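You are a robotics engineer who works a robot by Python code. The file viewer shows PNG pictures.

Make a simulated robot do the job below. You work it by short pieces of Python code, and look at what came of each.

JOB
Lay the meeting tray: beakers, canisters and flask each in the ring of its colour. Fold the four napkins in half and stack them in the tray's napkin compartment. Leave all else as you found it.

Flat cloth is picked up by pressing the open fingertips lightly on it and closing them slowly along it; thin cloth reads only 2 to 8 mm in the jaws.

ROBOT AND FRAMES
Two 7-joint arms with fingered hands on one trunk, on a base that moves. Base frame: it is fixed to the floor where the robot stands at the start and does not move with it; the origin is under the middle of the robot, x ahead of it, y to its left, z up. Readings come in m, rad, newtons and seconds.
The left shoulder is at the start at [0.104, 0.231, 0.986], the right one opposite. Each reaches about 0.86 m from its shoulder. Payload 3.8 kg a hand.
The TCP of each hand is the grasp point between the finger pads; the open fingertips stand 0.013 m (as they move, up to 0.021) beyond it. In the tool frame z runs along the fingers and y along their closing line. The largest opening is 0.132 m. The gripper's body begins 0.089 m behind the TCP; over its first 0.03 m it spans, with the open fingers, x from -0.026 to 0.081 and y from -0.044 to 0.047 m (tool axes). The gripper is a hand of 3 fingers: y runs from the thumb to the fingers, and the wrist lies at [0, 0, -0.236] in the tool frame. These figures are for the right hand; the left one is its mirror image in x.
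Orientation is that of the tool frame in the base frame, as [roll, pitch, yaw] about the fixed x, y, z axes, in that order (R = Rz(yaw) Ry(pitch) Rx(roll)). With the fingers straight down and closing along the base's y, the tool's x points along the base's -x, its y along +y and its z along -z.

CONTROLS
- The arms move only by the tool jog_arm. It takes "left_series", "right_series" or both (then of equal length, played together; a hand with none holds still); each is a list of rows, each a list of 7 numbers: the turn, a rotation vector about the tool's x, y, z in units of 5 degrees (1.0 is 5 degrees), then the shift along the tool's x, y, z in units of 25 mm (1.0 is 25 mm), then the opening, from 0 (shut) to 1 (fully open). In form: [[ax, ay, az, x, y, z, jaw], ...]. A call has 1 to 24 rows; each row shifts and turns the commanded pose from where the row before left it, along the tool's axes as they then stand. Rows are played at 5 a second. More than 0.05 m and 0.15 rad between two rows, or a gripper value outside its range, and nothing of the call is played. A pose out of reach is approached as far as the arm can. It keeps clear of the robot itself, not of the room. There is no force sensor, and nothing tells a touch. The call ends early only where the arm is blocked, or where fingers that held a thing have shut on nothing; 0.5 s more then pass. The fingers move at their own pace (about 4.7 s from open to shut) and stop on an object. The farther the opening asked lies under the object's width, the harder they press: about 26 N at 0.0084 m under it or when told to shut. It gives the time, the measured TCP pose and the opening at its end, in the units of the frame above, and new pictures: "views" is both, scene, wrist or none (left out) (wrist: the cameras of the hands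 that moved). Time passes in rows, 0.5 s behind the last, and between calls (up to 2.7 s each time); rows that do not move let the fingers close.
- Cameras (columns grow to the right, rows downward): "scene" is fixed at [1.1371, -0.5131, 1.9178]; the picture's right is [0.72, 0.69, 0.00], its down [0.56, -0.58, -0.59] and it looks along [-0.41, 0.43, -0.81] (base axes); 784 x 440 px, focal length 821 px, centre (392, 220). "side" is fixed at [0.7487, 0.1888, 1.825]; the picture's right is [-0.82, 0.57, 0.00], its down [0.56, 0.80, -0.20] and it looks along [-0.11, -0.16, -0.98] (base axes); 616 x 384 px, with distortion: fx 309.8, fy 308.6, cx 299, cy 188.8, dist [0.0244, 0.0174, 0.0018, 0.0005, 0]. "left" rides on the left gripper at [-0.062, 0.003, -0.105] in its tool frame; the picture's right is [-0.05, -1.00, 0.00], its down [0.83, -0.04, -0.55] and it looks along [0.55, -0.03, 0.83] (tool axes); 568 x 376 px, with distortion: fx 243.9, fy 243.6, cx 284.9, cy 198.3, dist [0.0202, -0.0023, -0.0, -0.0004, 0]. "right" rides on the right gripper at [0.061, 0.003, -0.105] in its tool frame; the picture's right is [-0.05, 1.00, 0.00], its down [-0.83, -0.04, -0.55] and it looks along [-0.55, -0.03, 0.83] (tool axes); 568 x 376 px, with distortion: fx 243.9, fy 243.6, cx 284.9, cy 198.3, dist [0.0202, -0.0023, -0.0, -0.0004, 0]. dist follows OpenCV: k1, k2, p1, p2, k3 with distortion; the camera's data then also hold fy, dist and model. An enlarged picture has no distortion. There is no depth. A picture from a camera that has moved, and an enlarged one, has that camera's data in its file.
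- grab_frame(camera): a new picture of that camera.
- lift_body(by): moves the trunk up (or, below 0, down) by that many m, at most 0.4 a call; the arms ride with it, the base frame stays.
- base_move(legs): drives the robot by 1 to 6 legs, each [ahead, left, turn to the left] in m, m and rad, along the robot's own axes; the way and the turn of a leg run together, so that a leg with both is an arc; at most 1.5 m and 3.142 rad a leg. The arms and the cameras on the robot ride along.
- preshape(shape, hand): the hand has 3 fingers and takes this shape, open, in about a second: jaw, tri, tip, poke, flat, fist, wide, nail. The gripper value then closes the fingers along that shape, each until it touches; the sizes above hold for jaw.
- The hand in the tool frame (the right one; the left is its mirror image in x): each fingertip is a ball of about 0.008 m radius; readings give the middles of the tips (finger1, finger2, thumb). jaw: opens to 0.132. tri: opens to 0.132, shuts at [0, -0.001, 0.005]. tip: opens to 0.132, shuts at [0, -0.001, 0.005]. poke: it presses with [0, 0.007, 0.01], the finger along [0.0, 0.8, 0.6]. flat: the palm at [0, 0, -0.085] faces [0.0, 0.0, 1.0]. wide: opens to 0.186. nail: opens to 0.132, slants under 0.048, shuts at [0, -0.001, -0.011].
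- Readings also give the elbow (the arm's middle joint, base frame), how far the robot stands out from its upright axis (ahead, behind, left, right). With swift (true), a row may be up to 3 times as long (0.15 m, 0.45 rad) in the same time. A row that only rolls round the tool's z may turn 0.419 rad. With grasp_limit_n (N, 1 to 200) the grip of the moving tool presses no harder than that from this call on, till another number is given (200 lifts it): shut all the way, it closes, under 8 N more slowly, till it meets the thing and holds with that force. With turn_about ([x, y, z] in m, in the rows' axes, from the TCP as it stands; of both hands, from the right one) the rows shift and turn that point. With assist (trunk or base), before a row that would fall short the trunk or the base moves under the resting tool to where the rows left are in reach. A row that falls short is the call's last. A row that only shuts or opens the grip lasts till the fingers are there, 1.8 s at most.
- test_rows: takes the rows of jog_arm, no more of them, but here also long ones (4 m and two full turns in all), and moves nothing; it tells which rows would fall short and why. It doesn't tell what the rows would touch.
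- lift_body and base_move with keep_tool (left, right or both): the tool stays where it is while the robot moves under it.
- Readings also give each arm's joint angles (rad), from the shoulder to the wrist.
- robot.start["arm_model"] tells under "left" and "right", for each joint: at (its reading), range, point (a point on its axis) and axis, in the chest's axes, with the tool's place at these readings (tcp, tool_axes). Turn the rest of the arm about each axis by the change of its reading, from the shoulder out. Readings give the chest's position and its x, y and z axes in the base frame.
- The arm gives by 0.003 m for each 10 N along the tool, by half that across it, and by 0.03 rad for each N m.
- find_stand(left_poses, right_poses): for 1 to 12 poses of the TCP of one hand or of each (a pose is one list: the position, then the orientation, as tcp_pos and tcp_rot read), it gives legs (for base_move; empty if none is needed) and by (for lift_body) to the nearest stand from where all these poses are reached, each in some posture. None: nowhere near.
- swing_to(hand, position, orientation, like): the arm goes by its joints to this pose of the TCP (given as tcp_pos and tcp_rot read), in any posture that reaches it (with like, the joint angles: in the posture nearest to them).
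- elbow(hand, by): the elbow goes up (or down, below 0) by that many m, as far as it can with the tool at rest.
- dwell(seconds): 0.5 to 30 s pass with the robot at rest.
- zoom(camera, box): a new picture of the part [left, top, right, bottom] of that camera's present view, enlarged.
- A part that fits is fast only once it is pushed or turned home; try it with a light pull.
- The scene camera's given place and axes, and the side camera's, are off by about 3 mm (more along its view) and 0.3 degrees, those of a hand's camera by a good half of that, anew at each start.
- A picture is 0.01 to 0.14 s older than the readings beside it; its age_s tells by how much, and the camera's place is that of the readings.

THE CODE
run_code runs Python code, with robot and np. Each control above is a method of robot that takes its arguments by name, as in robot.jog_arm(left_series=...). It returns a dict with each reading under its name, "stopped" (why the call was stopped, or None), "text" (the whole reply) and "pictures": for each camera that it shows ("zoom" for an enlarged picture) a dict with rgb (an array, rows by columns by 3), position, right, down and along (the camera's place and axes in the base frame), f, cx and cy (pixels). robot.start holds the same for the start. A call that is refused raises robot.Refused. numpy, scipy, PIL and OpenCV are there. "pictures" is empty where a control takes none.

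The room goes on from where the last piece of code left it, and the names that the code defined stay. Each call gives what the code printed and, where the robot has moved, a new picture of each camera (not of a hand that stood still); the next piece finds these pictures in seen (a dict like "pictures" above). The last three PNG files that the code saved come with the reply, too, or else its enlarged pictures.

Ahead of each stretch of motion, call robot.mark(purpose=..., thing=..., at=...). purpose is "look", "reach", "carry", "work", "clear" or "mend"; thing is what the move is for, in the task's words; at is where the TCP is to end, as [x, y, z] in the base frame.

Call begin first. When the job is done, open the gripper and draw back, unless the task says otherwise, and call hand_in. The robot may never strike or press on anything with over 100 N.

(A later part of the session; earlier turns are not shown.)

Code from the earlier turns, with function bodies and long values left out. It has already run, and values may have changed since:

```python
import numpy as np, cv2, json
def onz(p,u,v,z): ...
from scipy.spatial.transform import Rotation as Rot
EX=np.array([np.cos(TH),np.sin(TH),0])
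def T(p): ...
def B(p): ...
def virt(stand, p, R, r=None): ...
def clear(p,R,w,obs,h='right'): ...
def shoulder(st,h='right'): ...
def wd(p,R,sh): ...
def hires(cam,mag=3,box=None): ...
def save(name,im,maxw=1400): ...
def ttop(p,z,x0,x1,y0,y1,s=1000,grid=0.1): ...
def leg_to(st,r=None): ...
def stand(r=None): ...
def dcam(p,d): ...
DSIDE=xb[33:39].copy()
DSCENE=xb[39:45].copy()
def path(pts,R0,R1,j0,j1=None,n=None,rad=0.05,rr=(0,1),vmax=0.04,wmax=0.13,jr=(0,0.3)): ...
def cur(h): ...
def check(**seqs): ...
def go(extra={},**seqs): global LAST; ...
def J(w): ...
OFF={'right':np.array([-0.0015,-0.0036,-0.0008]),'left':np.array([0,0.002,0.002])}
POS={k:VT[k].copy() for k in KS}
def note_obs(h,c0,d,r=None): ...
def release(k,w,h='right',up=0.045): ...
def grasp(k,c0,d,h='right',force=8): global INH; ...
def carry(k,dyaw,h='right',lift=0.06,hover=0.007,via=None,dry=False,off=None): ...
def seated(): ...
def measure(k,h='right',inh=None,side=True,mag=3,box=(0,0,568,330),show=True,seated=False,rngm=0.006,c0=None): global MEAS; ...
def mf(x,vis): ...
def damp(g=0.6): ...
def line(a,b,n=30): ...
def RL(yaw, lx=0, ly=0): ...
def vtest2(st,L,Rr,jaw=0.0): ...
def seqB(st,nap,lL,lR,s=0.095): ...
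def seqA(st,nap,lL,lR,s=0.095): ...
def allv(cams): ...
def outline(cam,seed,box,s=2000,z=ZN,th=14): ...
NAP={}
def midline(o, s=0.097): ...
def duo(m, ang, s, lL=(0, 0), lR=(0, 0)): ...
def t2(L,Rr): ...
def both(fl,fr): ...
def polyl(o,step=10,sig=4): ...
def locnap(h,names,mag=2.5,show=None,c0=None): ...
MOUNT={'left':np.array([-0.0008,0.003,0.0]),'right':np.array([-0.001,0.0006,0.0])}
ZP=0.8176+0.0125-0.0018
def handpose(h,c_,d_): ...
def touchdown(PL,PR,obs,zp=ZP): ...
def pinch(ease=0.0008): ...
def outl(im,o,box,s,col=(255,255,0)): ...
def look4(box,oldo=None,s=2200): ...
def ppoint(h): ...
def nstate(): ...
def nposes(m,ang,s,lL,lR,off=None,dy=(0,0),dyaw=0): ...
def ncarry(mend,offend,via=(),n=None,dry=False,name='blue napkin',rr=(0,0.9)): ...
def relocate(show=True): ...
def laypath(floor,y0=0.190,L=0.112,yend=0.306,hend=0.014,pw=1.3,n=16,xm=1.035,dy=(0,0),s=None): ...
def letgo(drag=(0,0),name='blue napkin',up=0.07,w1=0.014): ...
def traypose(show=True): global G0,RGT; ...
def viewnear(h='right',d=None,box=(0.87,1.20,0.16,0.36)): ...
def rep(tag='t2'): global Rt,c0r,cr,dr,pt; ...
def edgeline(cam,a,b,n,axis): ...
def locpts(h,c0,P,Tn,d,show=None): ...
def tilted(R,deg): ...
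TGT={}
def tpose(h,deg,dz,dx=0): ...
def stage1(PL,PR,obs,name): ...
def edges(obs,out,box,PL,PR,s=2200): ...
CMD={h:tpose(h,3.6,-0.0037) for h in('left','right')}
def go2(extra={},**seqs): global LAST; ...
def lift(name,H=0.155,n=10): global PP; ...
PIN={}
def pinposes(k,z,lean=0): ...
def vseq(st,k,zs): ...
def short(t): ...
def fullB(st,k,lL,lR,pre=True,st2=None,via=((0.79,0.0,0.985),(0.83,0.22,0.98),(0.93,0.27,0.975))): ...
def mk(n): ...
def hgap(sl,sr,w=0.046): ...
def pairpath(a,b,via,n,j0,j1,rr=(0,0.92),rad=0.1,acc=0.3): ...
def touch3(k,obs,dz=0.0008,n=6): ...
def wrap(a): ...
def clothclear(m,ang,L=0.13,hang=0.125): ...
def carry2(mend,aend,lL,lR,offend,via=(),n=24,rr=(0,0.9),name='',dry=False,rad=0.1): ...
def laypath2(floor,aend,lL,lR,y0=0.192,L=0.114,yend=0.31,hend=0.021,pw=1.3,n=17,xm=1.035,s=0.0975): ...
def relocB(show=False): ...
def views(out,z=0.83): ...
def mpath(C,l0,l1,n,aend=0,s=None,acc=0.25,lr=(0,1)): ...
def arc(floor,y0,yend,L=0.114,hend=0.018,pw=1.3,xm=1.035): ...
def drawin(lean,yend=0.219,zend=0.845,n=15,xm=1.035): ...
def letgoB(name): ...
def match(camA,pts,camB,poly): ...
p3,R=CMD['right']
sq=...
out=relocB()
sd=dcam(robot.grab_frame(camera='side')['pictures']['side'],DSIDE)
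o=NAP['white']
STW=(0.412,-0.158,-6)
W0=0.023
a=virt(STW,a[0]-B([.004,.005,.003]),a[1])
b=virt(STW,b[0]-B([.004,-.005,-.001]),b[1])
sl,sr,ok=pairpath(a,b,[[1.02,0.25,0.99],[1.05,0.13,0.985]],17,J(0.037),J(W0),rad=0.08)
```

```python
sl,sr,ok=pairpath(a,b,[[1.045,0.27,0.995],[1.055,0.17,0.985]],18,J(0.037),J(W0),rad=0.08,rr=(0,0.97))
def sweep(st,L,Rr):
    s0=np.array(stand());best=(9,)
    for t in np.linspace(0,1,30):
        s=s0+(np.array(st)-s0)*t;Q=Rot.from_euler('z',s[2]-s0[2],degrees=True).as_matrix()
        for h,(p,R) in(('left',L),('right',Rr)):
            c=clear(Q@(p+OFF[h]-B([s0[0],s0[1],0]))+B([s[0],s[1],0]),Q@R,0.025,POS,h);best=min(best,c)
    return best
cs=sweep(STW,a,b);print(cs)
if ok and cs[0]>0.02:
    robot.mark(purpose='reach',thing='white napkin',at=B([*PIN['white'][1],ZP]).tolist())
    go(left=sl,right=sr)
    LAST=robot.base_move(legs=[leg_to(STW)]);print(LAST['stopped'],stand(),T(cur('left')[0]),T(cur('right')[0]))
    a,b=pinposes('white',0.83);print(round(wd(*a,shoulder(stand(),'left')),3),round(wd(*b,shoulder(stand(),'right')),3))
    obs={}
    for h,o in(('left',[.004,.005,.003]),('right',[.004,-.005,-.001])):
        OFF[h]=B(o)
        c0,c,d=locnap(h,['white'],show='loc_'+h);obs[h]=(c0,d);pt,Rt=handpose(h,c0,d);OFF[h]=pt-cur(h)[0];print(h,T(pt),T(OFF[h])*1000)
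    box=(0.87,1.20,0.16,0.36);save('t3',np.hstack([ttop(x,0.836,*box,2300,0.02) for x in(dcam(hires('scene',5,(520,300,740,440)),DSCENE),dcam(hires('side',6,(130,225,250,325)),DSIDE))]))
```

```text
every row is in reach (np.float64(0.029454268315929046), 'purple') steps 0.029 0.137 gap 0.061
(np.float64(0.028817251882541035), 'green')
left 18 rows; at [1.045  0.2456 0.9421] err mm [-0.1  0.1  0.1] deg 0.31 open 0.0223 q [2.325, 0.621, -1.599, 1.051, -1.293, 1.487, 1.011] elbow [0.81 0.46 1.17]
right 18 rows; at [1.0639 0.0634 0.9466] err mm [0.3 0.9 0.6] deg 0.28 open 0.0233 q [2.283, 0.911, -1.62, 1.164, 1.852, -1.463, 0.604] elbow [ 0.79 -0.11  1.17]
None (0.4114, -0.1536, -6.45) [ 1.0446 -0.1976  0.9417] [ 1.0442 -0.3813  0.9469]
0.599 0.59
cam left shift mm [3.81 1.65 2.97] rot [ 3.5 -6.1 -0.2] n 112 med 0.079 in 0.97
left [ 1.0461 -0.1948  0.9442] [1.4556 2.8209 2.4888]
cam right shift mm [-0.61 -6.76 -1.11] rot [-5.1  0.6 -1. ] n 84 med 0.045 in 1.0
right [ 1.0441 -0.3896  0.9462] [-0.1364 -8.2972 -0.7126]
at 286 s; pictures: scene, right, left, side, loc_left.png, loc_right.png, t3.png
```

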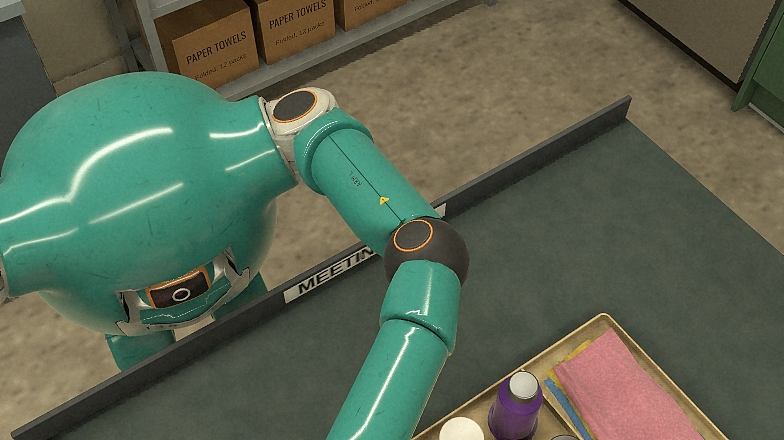

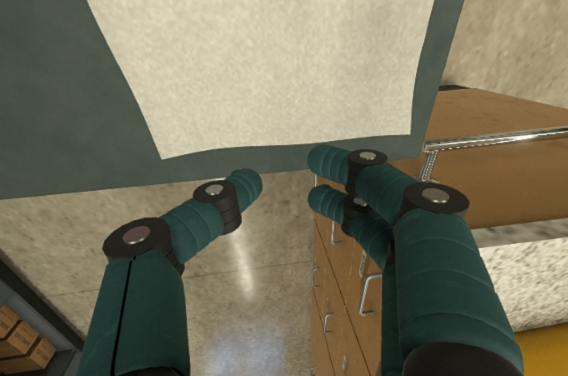

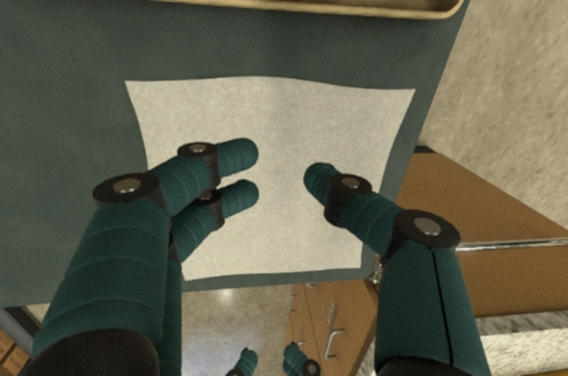

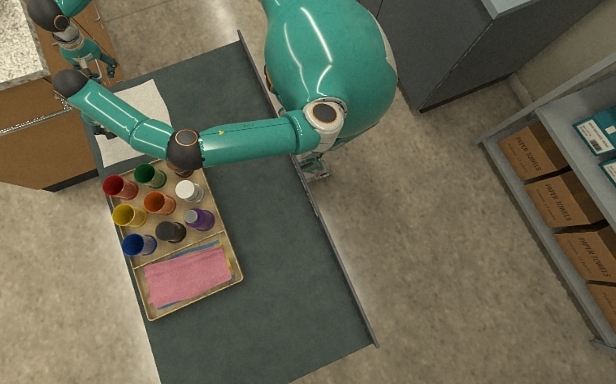

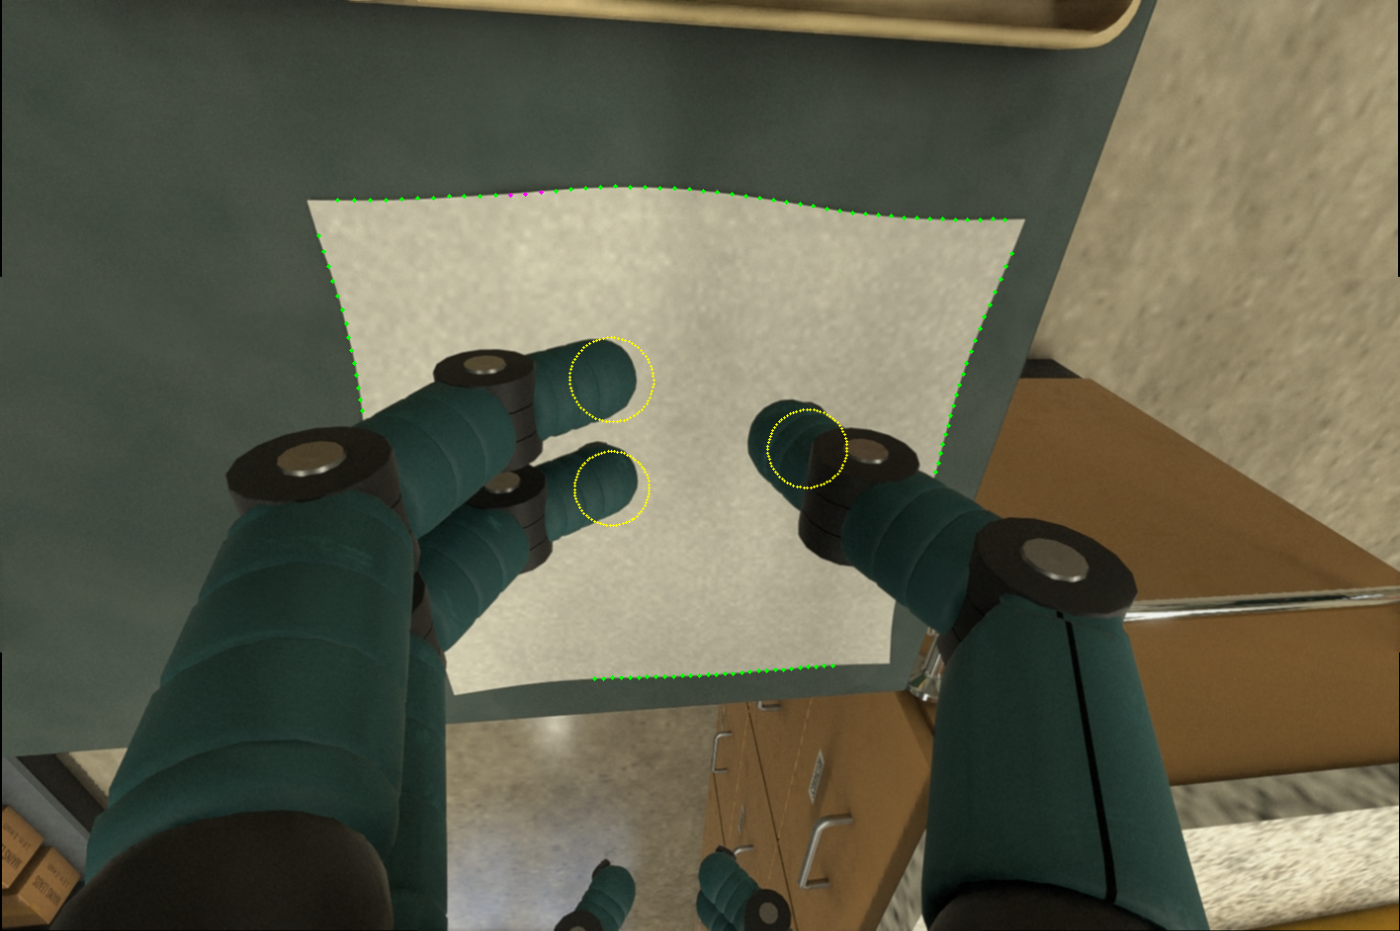

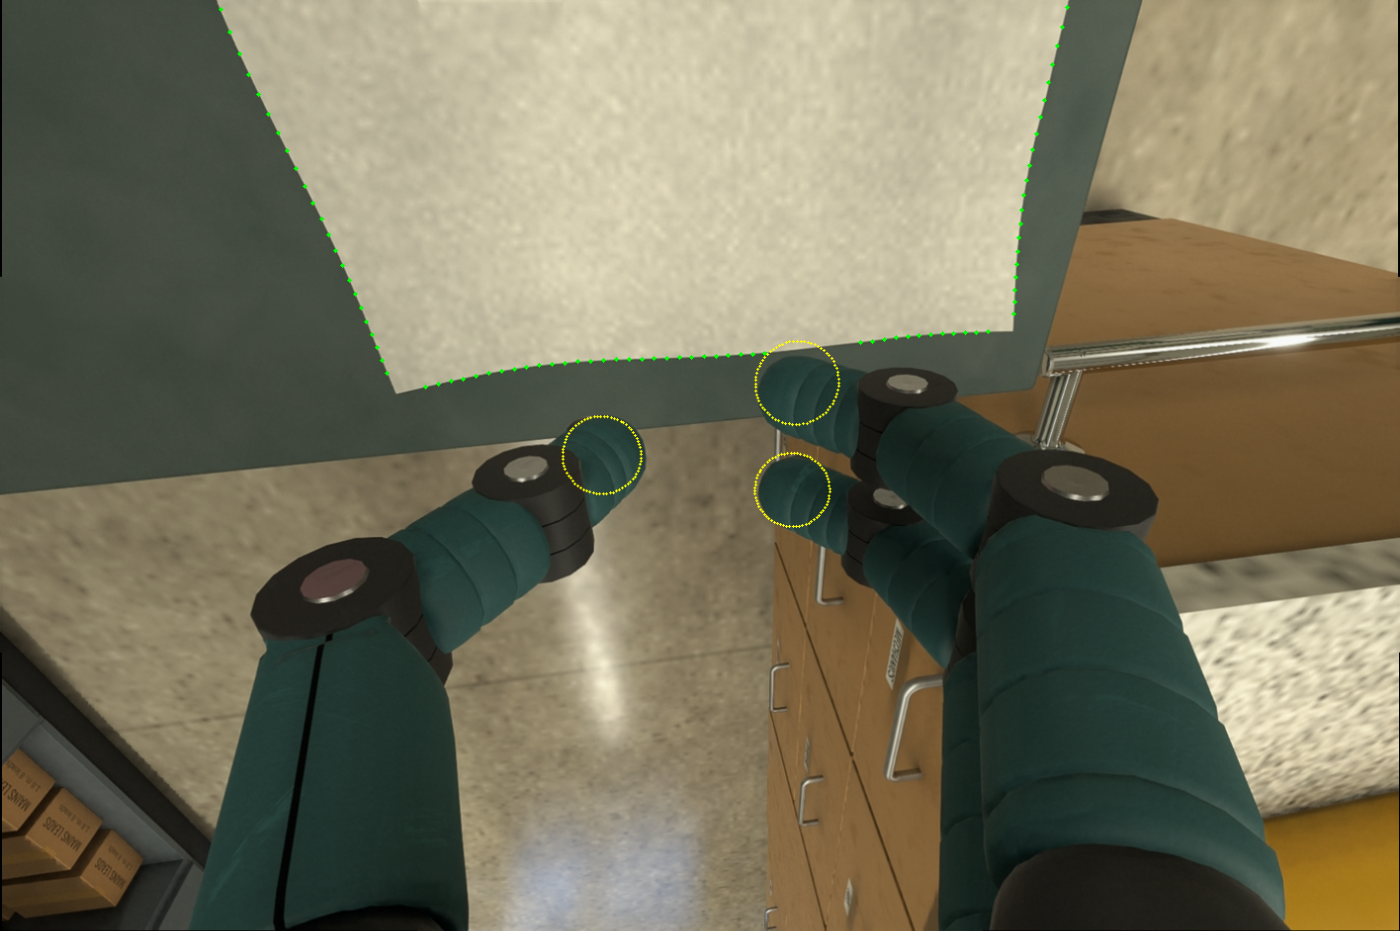

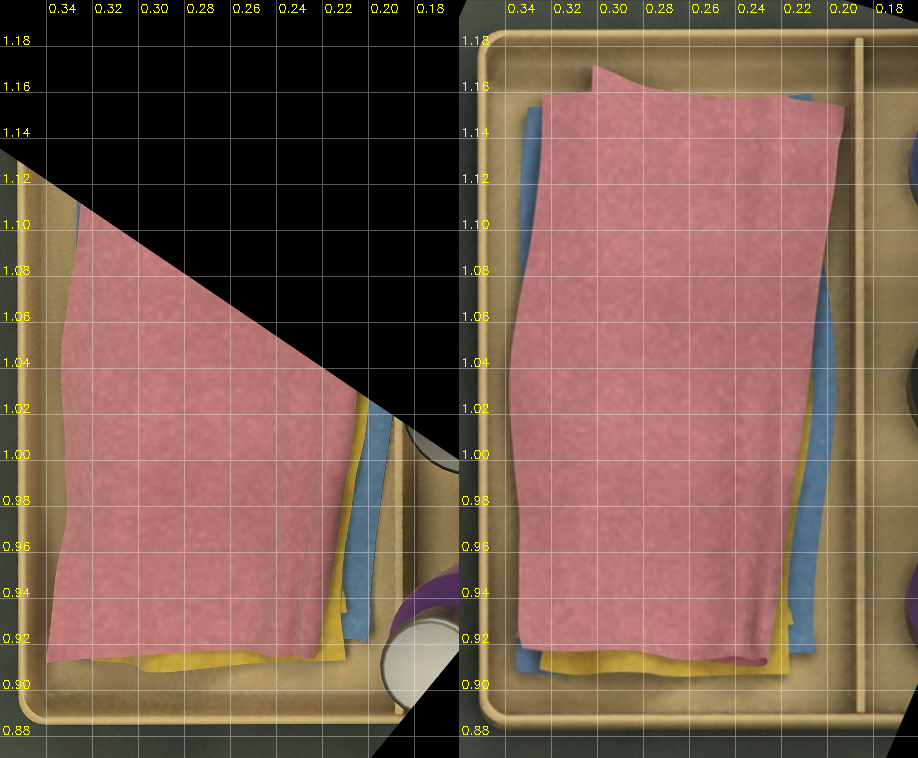

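```python
TILT={'left':0.7,'right':1.2};PL,PR=PIN['white'];ang=np.degrees(np.arctan2(*(PL-PR)[::-1]));sq={}
for h,P,Rg in(('left',PL,RL(ang)),('right',PR,RL(ang-180))):
    pt,Rt=handpose(h,*obs[h]);p,R=cur(h);TGT[h]=(P,Rg,R@Rt.T);CMD[h]=(p,R);p1,R1=tpose(h,TILT[h],0.015)
    sq[h]=path([p,p1],R,R1,J(W0),n=7);pe,Re=tpose(h,TILT[h],-0.002);print(h,clear(pe+OFF[h],Re,W0,POS,h))
t=check(**{h:sq[h]+[tpose(h,TILT[h],-0.003)+(J(W0),)] for h in sq});print(t)
if 'every row' in t:
    go2(**sq)
    for h in('left','right'):
        OFF[h]=OFF[h]-cur(h)[1]@MOUNT[h]
        c0,c,d=locnap(h,['white'],show='loc_'+h);obs[h]=(c0,d);pt,Rt=handpose(h,c0,d);OFF[h]=pt-cur(h)[0];print(h,T(pt),T(OFF[h])*1000)
```

```text
left (np.float64(0.023270973296413776), 'green')
right (np.float64(0.21341821192617536), 'green')
every row is in reach
left 7 rows; at [ 1.0578 -0.1993  0.8409] err mm [-0.4 -1.   0.1] rot err deg [-0.09 -0.04  0.26] open 0.0223 [[-0.0124, 0.019, 0.0047], [0.0128, 0.0197, 0.0047], [0.0003, -0.0207, 0.0038]]
right 7 rows; at [ 1.0597 -0.3818  0.844 ] err mm [-0.1 -0.6 -0. ] rot err deg [-0.01 -0.23 -0.11] open 0.0233 [[0.0127, 0.019, 0.0055], [-0.012, 0.0188, 0.0051], [-0.0004, -0.0207, 0.0037]]
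cam left shift mm [5.05 1.53 3.23] rot [ 3.4 -6.1 -2. ] n 97 med 0.075 in 0.98
left [ 1.0603 -0.1967  0.844 ] [2.5569 2.6692 3.0734]
cam right shift mm [-0.18 -6.72 -1.25] rot [-6.   1.5  0.6] n 49 med 0.038 in 1.0
right [ 1.06   -0.3902  0.8431] [ 0.3062 -8.3521 -0.8624]
at 288 s; pictures: scene, right, left, side, loc_left.png, loc_right.png
```

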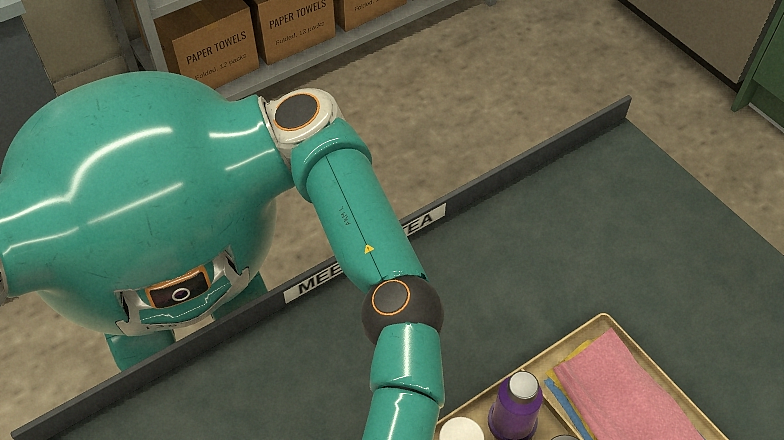

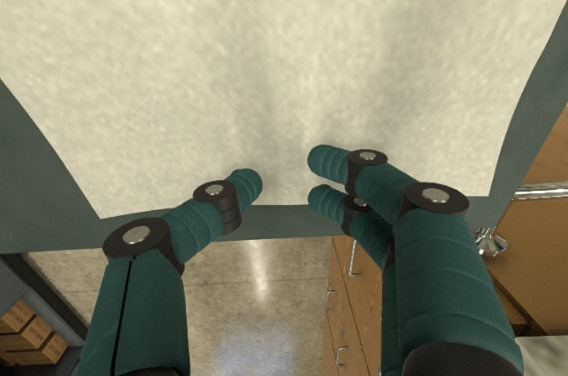

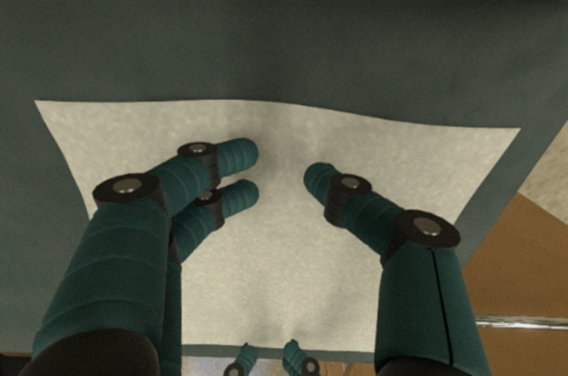

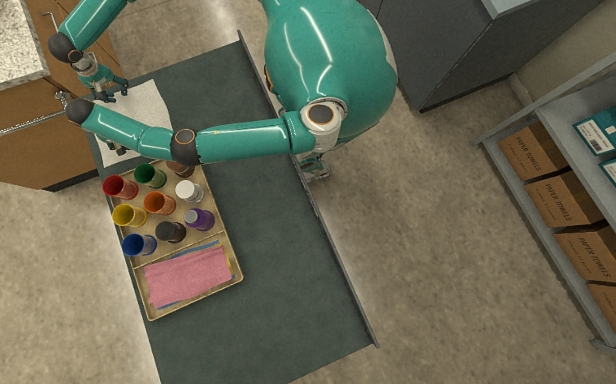

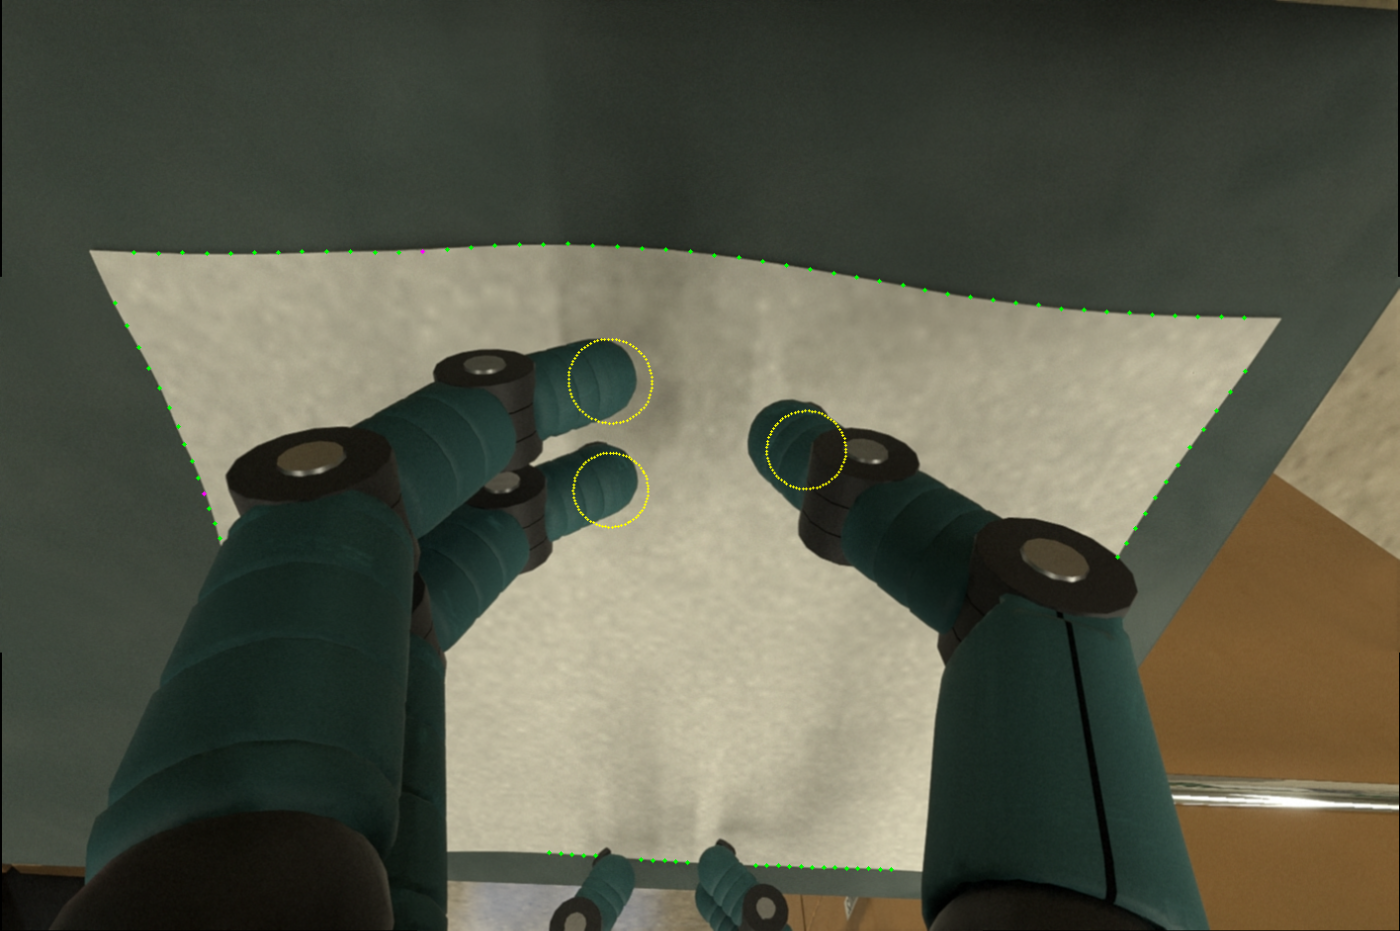

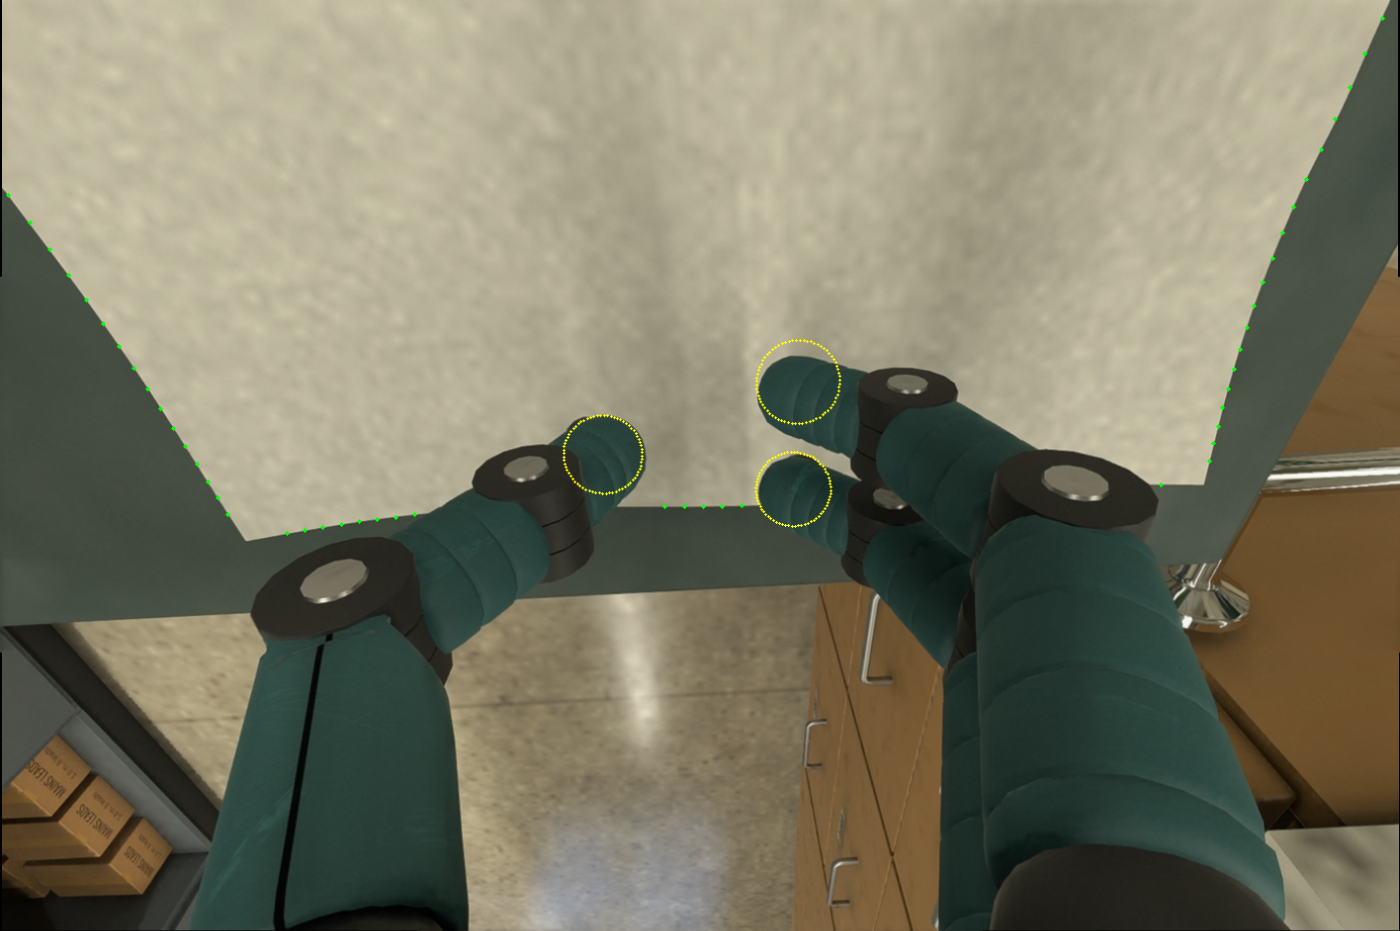

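```python
import inspect
for h in('left','right'):
    for dz in (0.0155,0.0037,0.0005): print(h,dz,T(tpose(h,TILT[h],dz)[0]+OFF[h]).round(4),T(tpose(h,TILT[h],dz)[0]-CMD[h][0]).round(4))
j=J(W0)
sq={h:[tpose(h,TILT[h],dz)+(j,) for dz in (0.011,0.006,0.0025,0.0005)] for h in('left','right')}
t=check(**sq);print(t)
if 'every row' in t:
    robot.mark(purpose='reach',thing='white napkin',at=sq['right'][-1][0].tolist());go2(**sq)
    edges(obs,[NAP['white']],(0.92,1.21),*PIN['white'],3200)
print({h:len(obs[h]) for h in obs})
```

```text
left 0.0155 [ 1.0597 -0.1955  0.8438] [-0.0011  0.0002 -0.0001]
left 0.0037 [ 1.0597 -0.1955  0.832 ] [-0.0011  0.0002 -0.0119]
left 0.0005 [ 1.0597 -0.1955  0.8288] [-0.0011  0.0002 -0.0151]
right 0.0155 [ 1.0597 -0.3895  0.8438] [-0.0004  0.0001  0.0006]
right 0.0037 [ 1.0597 -0.3895  0.832 ] [-0.0004  0.0001 -0.0112]
right 0.0005 [ 1.0597 -0.3895  0.8288] [-0.0004  0.0001 -0.0144]
every row is in reach
left 4 rows; at [ 1.0569 -0.1988  0.8288] err mm [-0.2 -0.6  3.1] rot err deg [-0.08 -0.33  0.26] open 0.0232 [[-0.0119, 0.0202, 0.0053], [0.0128, 0.0197, 0.0047], [0.0003, -0.0207, 0.0038]]
right 4 rows; at [ 1.0595 -0.3818  0.8321] err mm [ 0.1 -0.6  2.4] rot err deg [-0.01 -0.23 -0.22] open 0.0235 [[0.0127, 0.019, 0.0055], [-0.0121, 0.0197, 0.0054], [0.0002, -0.0205, 0.0037]]
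{'left': 2, 'right': 2}
at 289 s; pictures: scene, right, left, side, h_left.png, h_right.png, t1.png
```

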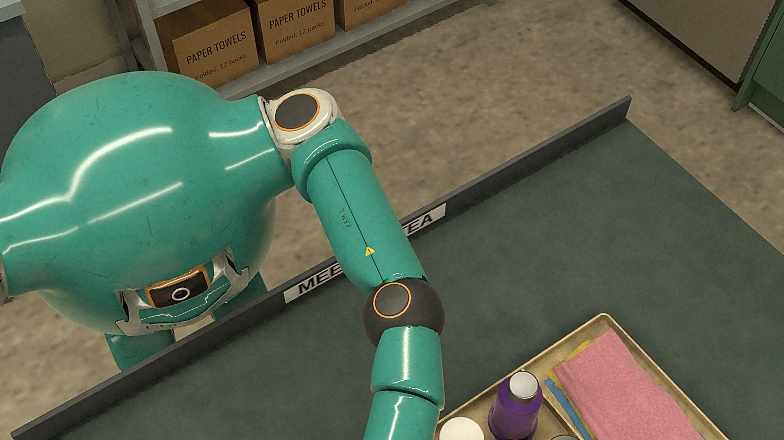

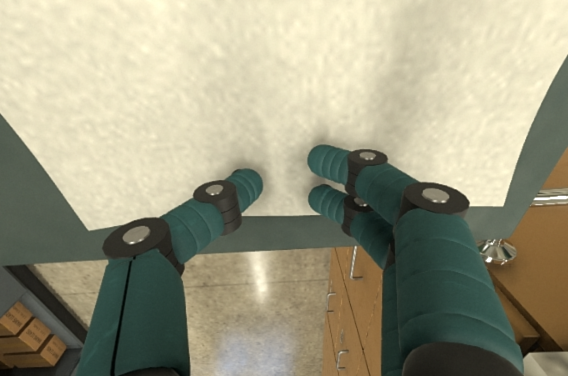

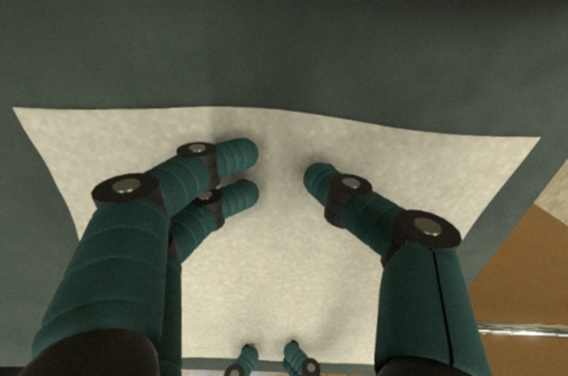

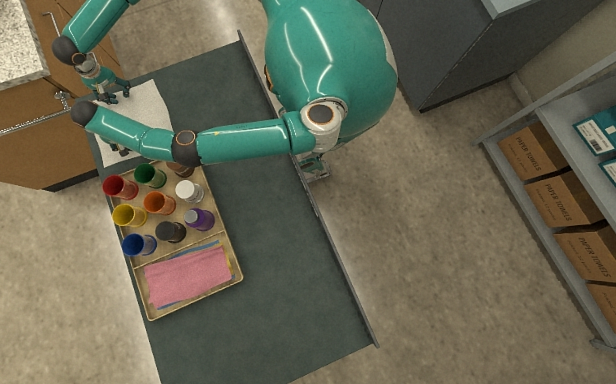

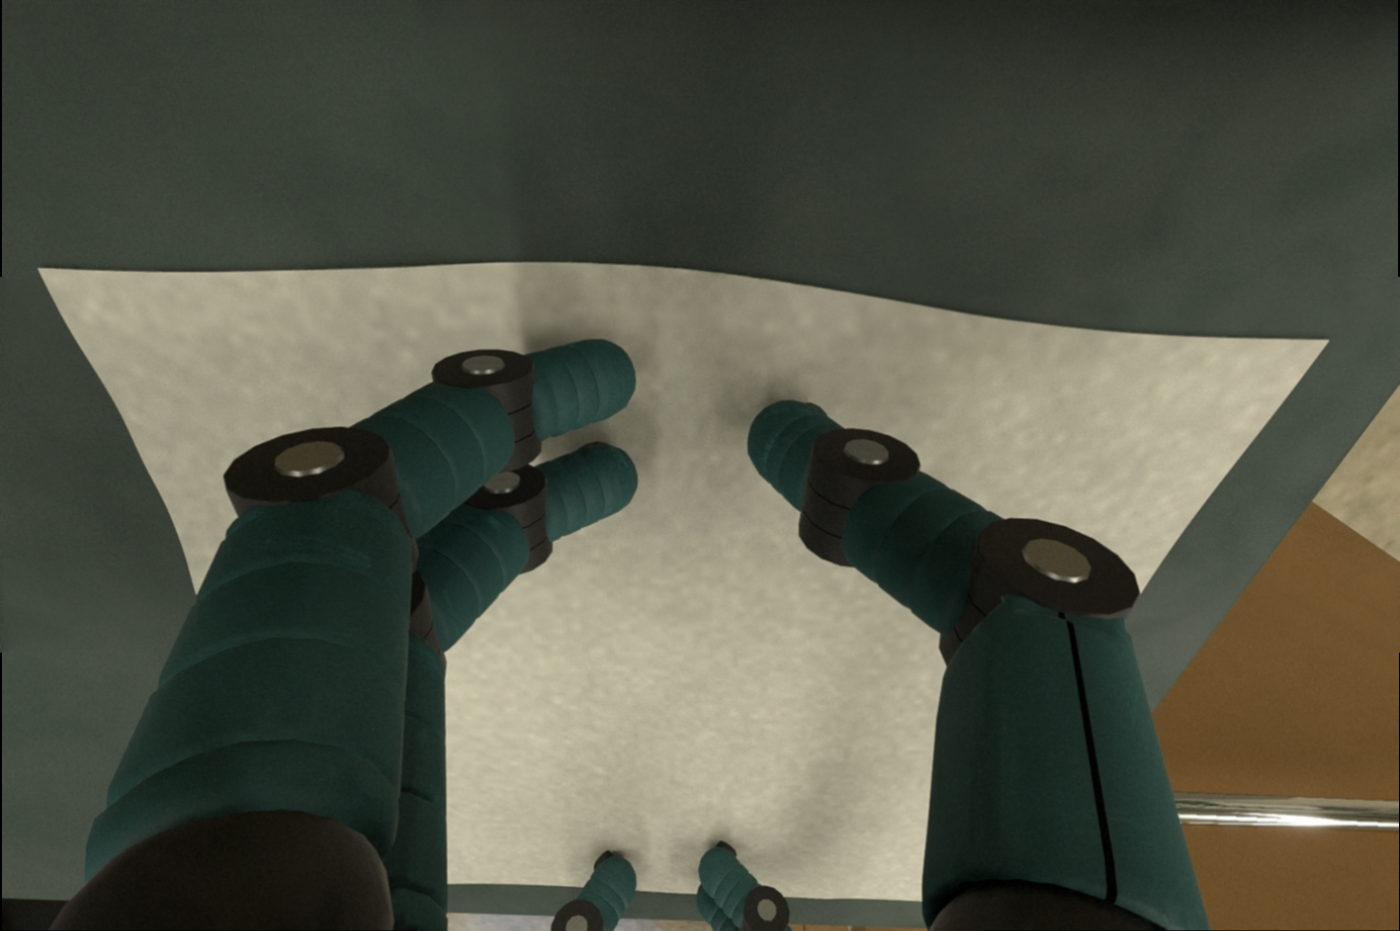

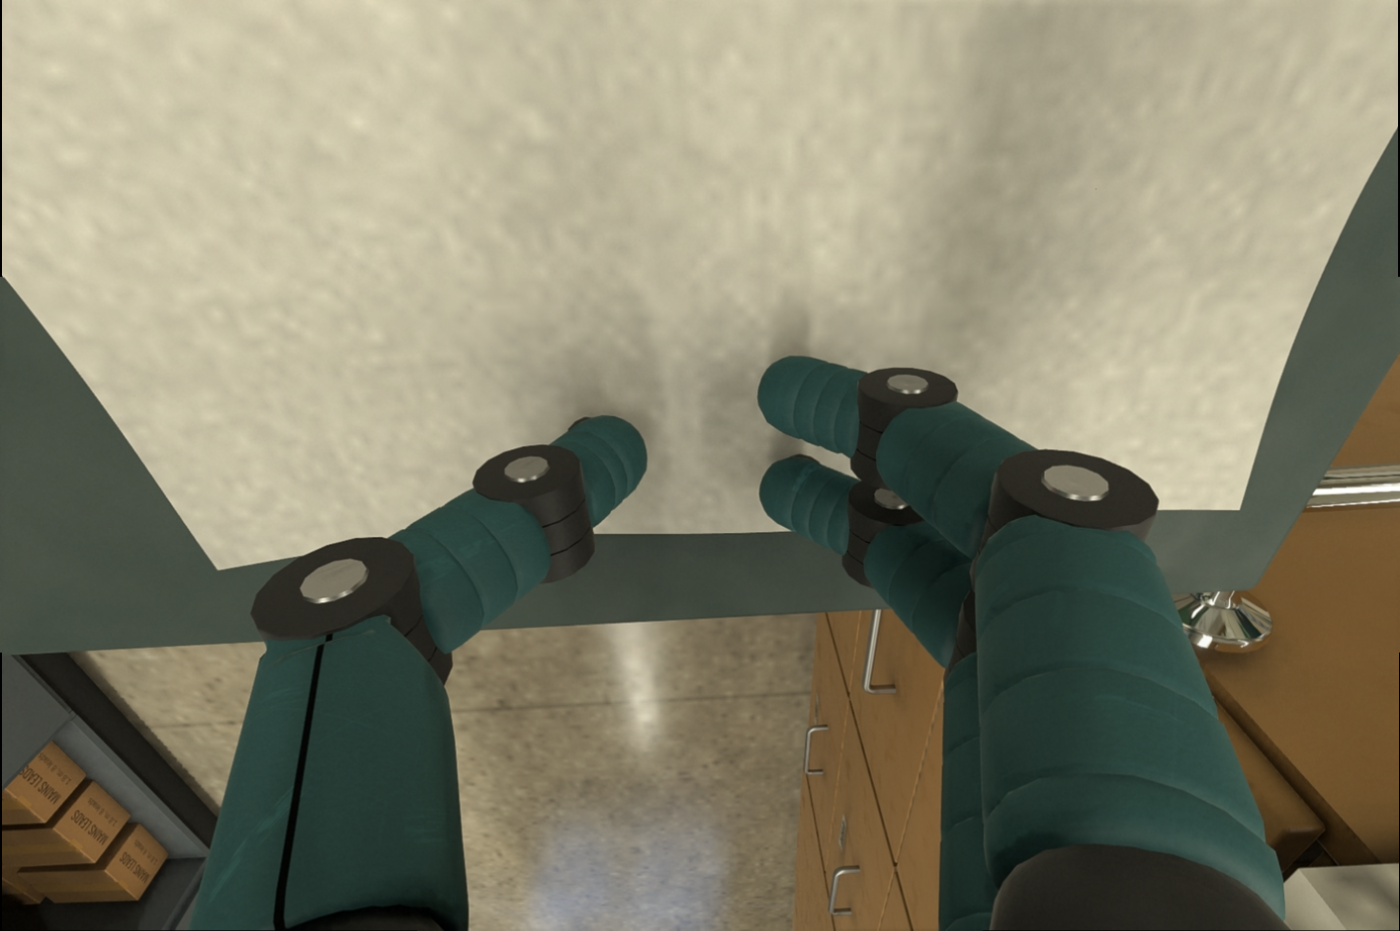

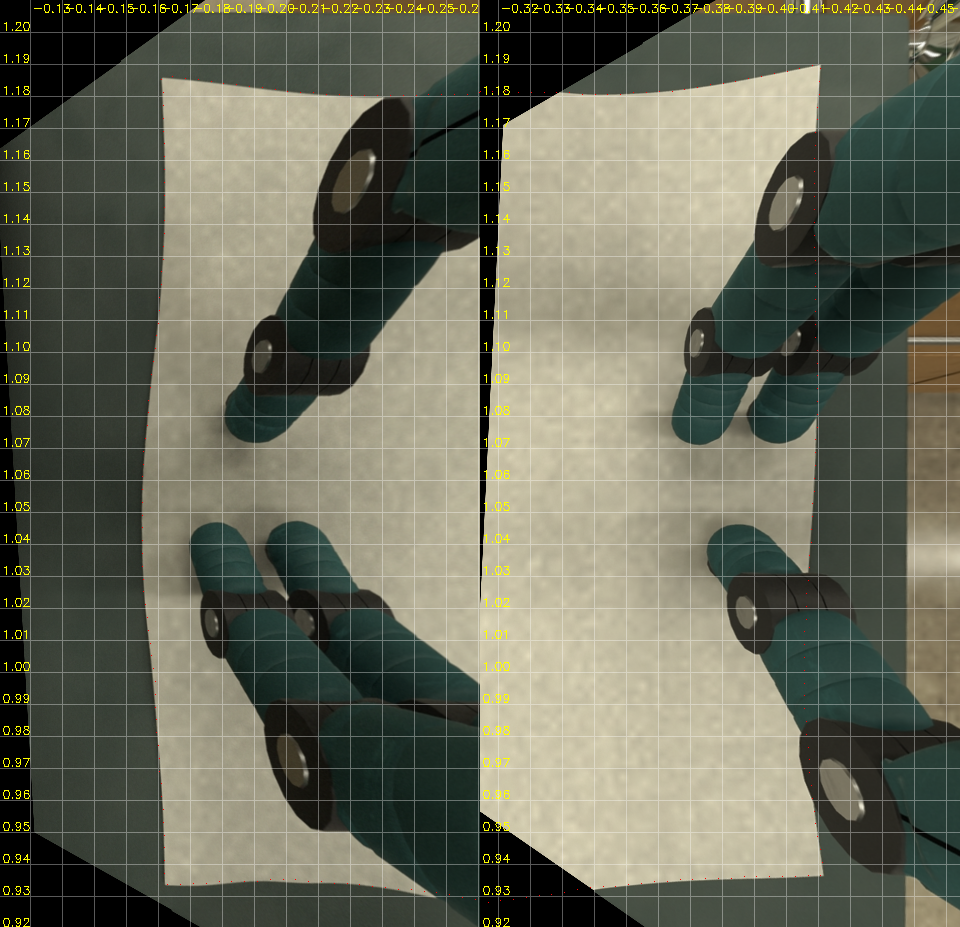

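```python
sq={}
for h,sg,d0 in(('left',-1,0.0007),('right',1,0.0002)):
    sq[h]=[tpose(h,TILT[h],d0-dd,sg*dx)+(J(w),) for w,dd,dx in((0.019,0.0005,0.0004),(0.015,0.0011,0.0008),(0.011,0.0016,0.0012))]
robot.mark(purpose='work',thing='white napkin',at=sq['right'][-1][0].tolist())
go2(extra={'grasp_limit_n':12},**sq)
edges(obs,[NAP['white']],(0.92,1.21),*PIN['white'],3200)
```

```text
left 3 rows; at [ 1.0561 -0.1987  0.8269] err mm [ 0.2 -0.5  2.6] rot err deg [-0.08 -0.27  0.37] open 0.0093 [[-0.0122, 0.0084, 0.003], [0.0118, 0.008, 0.0028], [-0.0004, -0.0068, 0.0008]]
right 3 rows; at [ 1.0604 -0.3812  0.8301] err mm [-0.2 -0.   2.3] rot err deg [-0.01 -0.23 -0.11] open 0.0083 [[0.0124, 0.0083, 0.0035], [-0.0123, 0.0076, 0.0038], [-0.0005, -0.0084, 0.002]]
at 291 s; pictures: scene, right, left, side, h_left.png, h_right.png, t1.png
```

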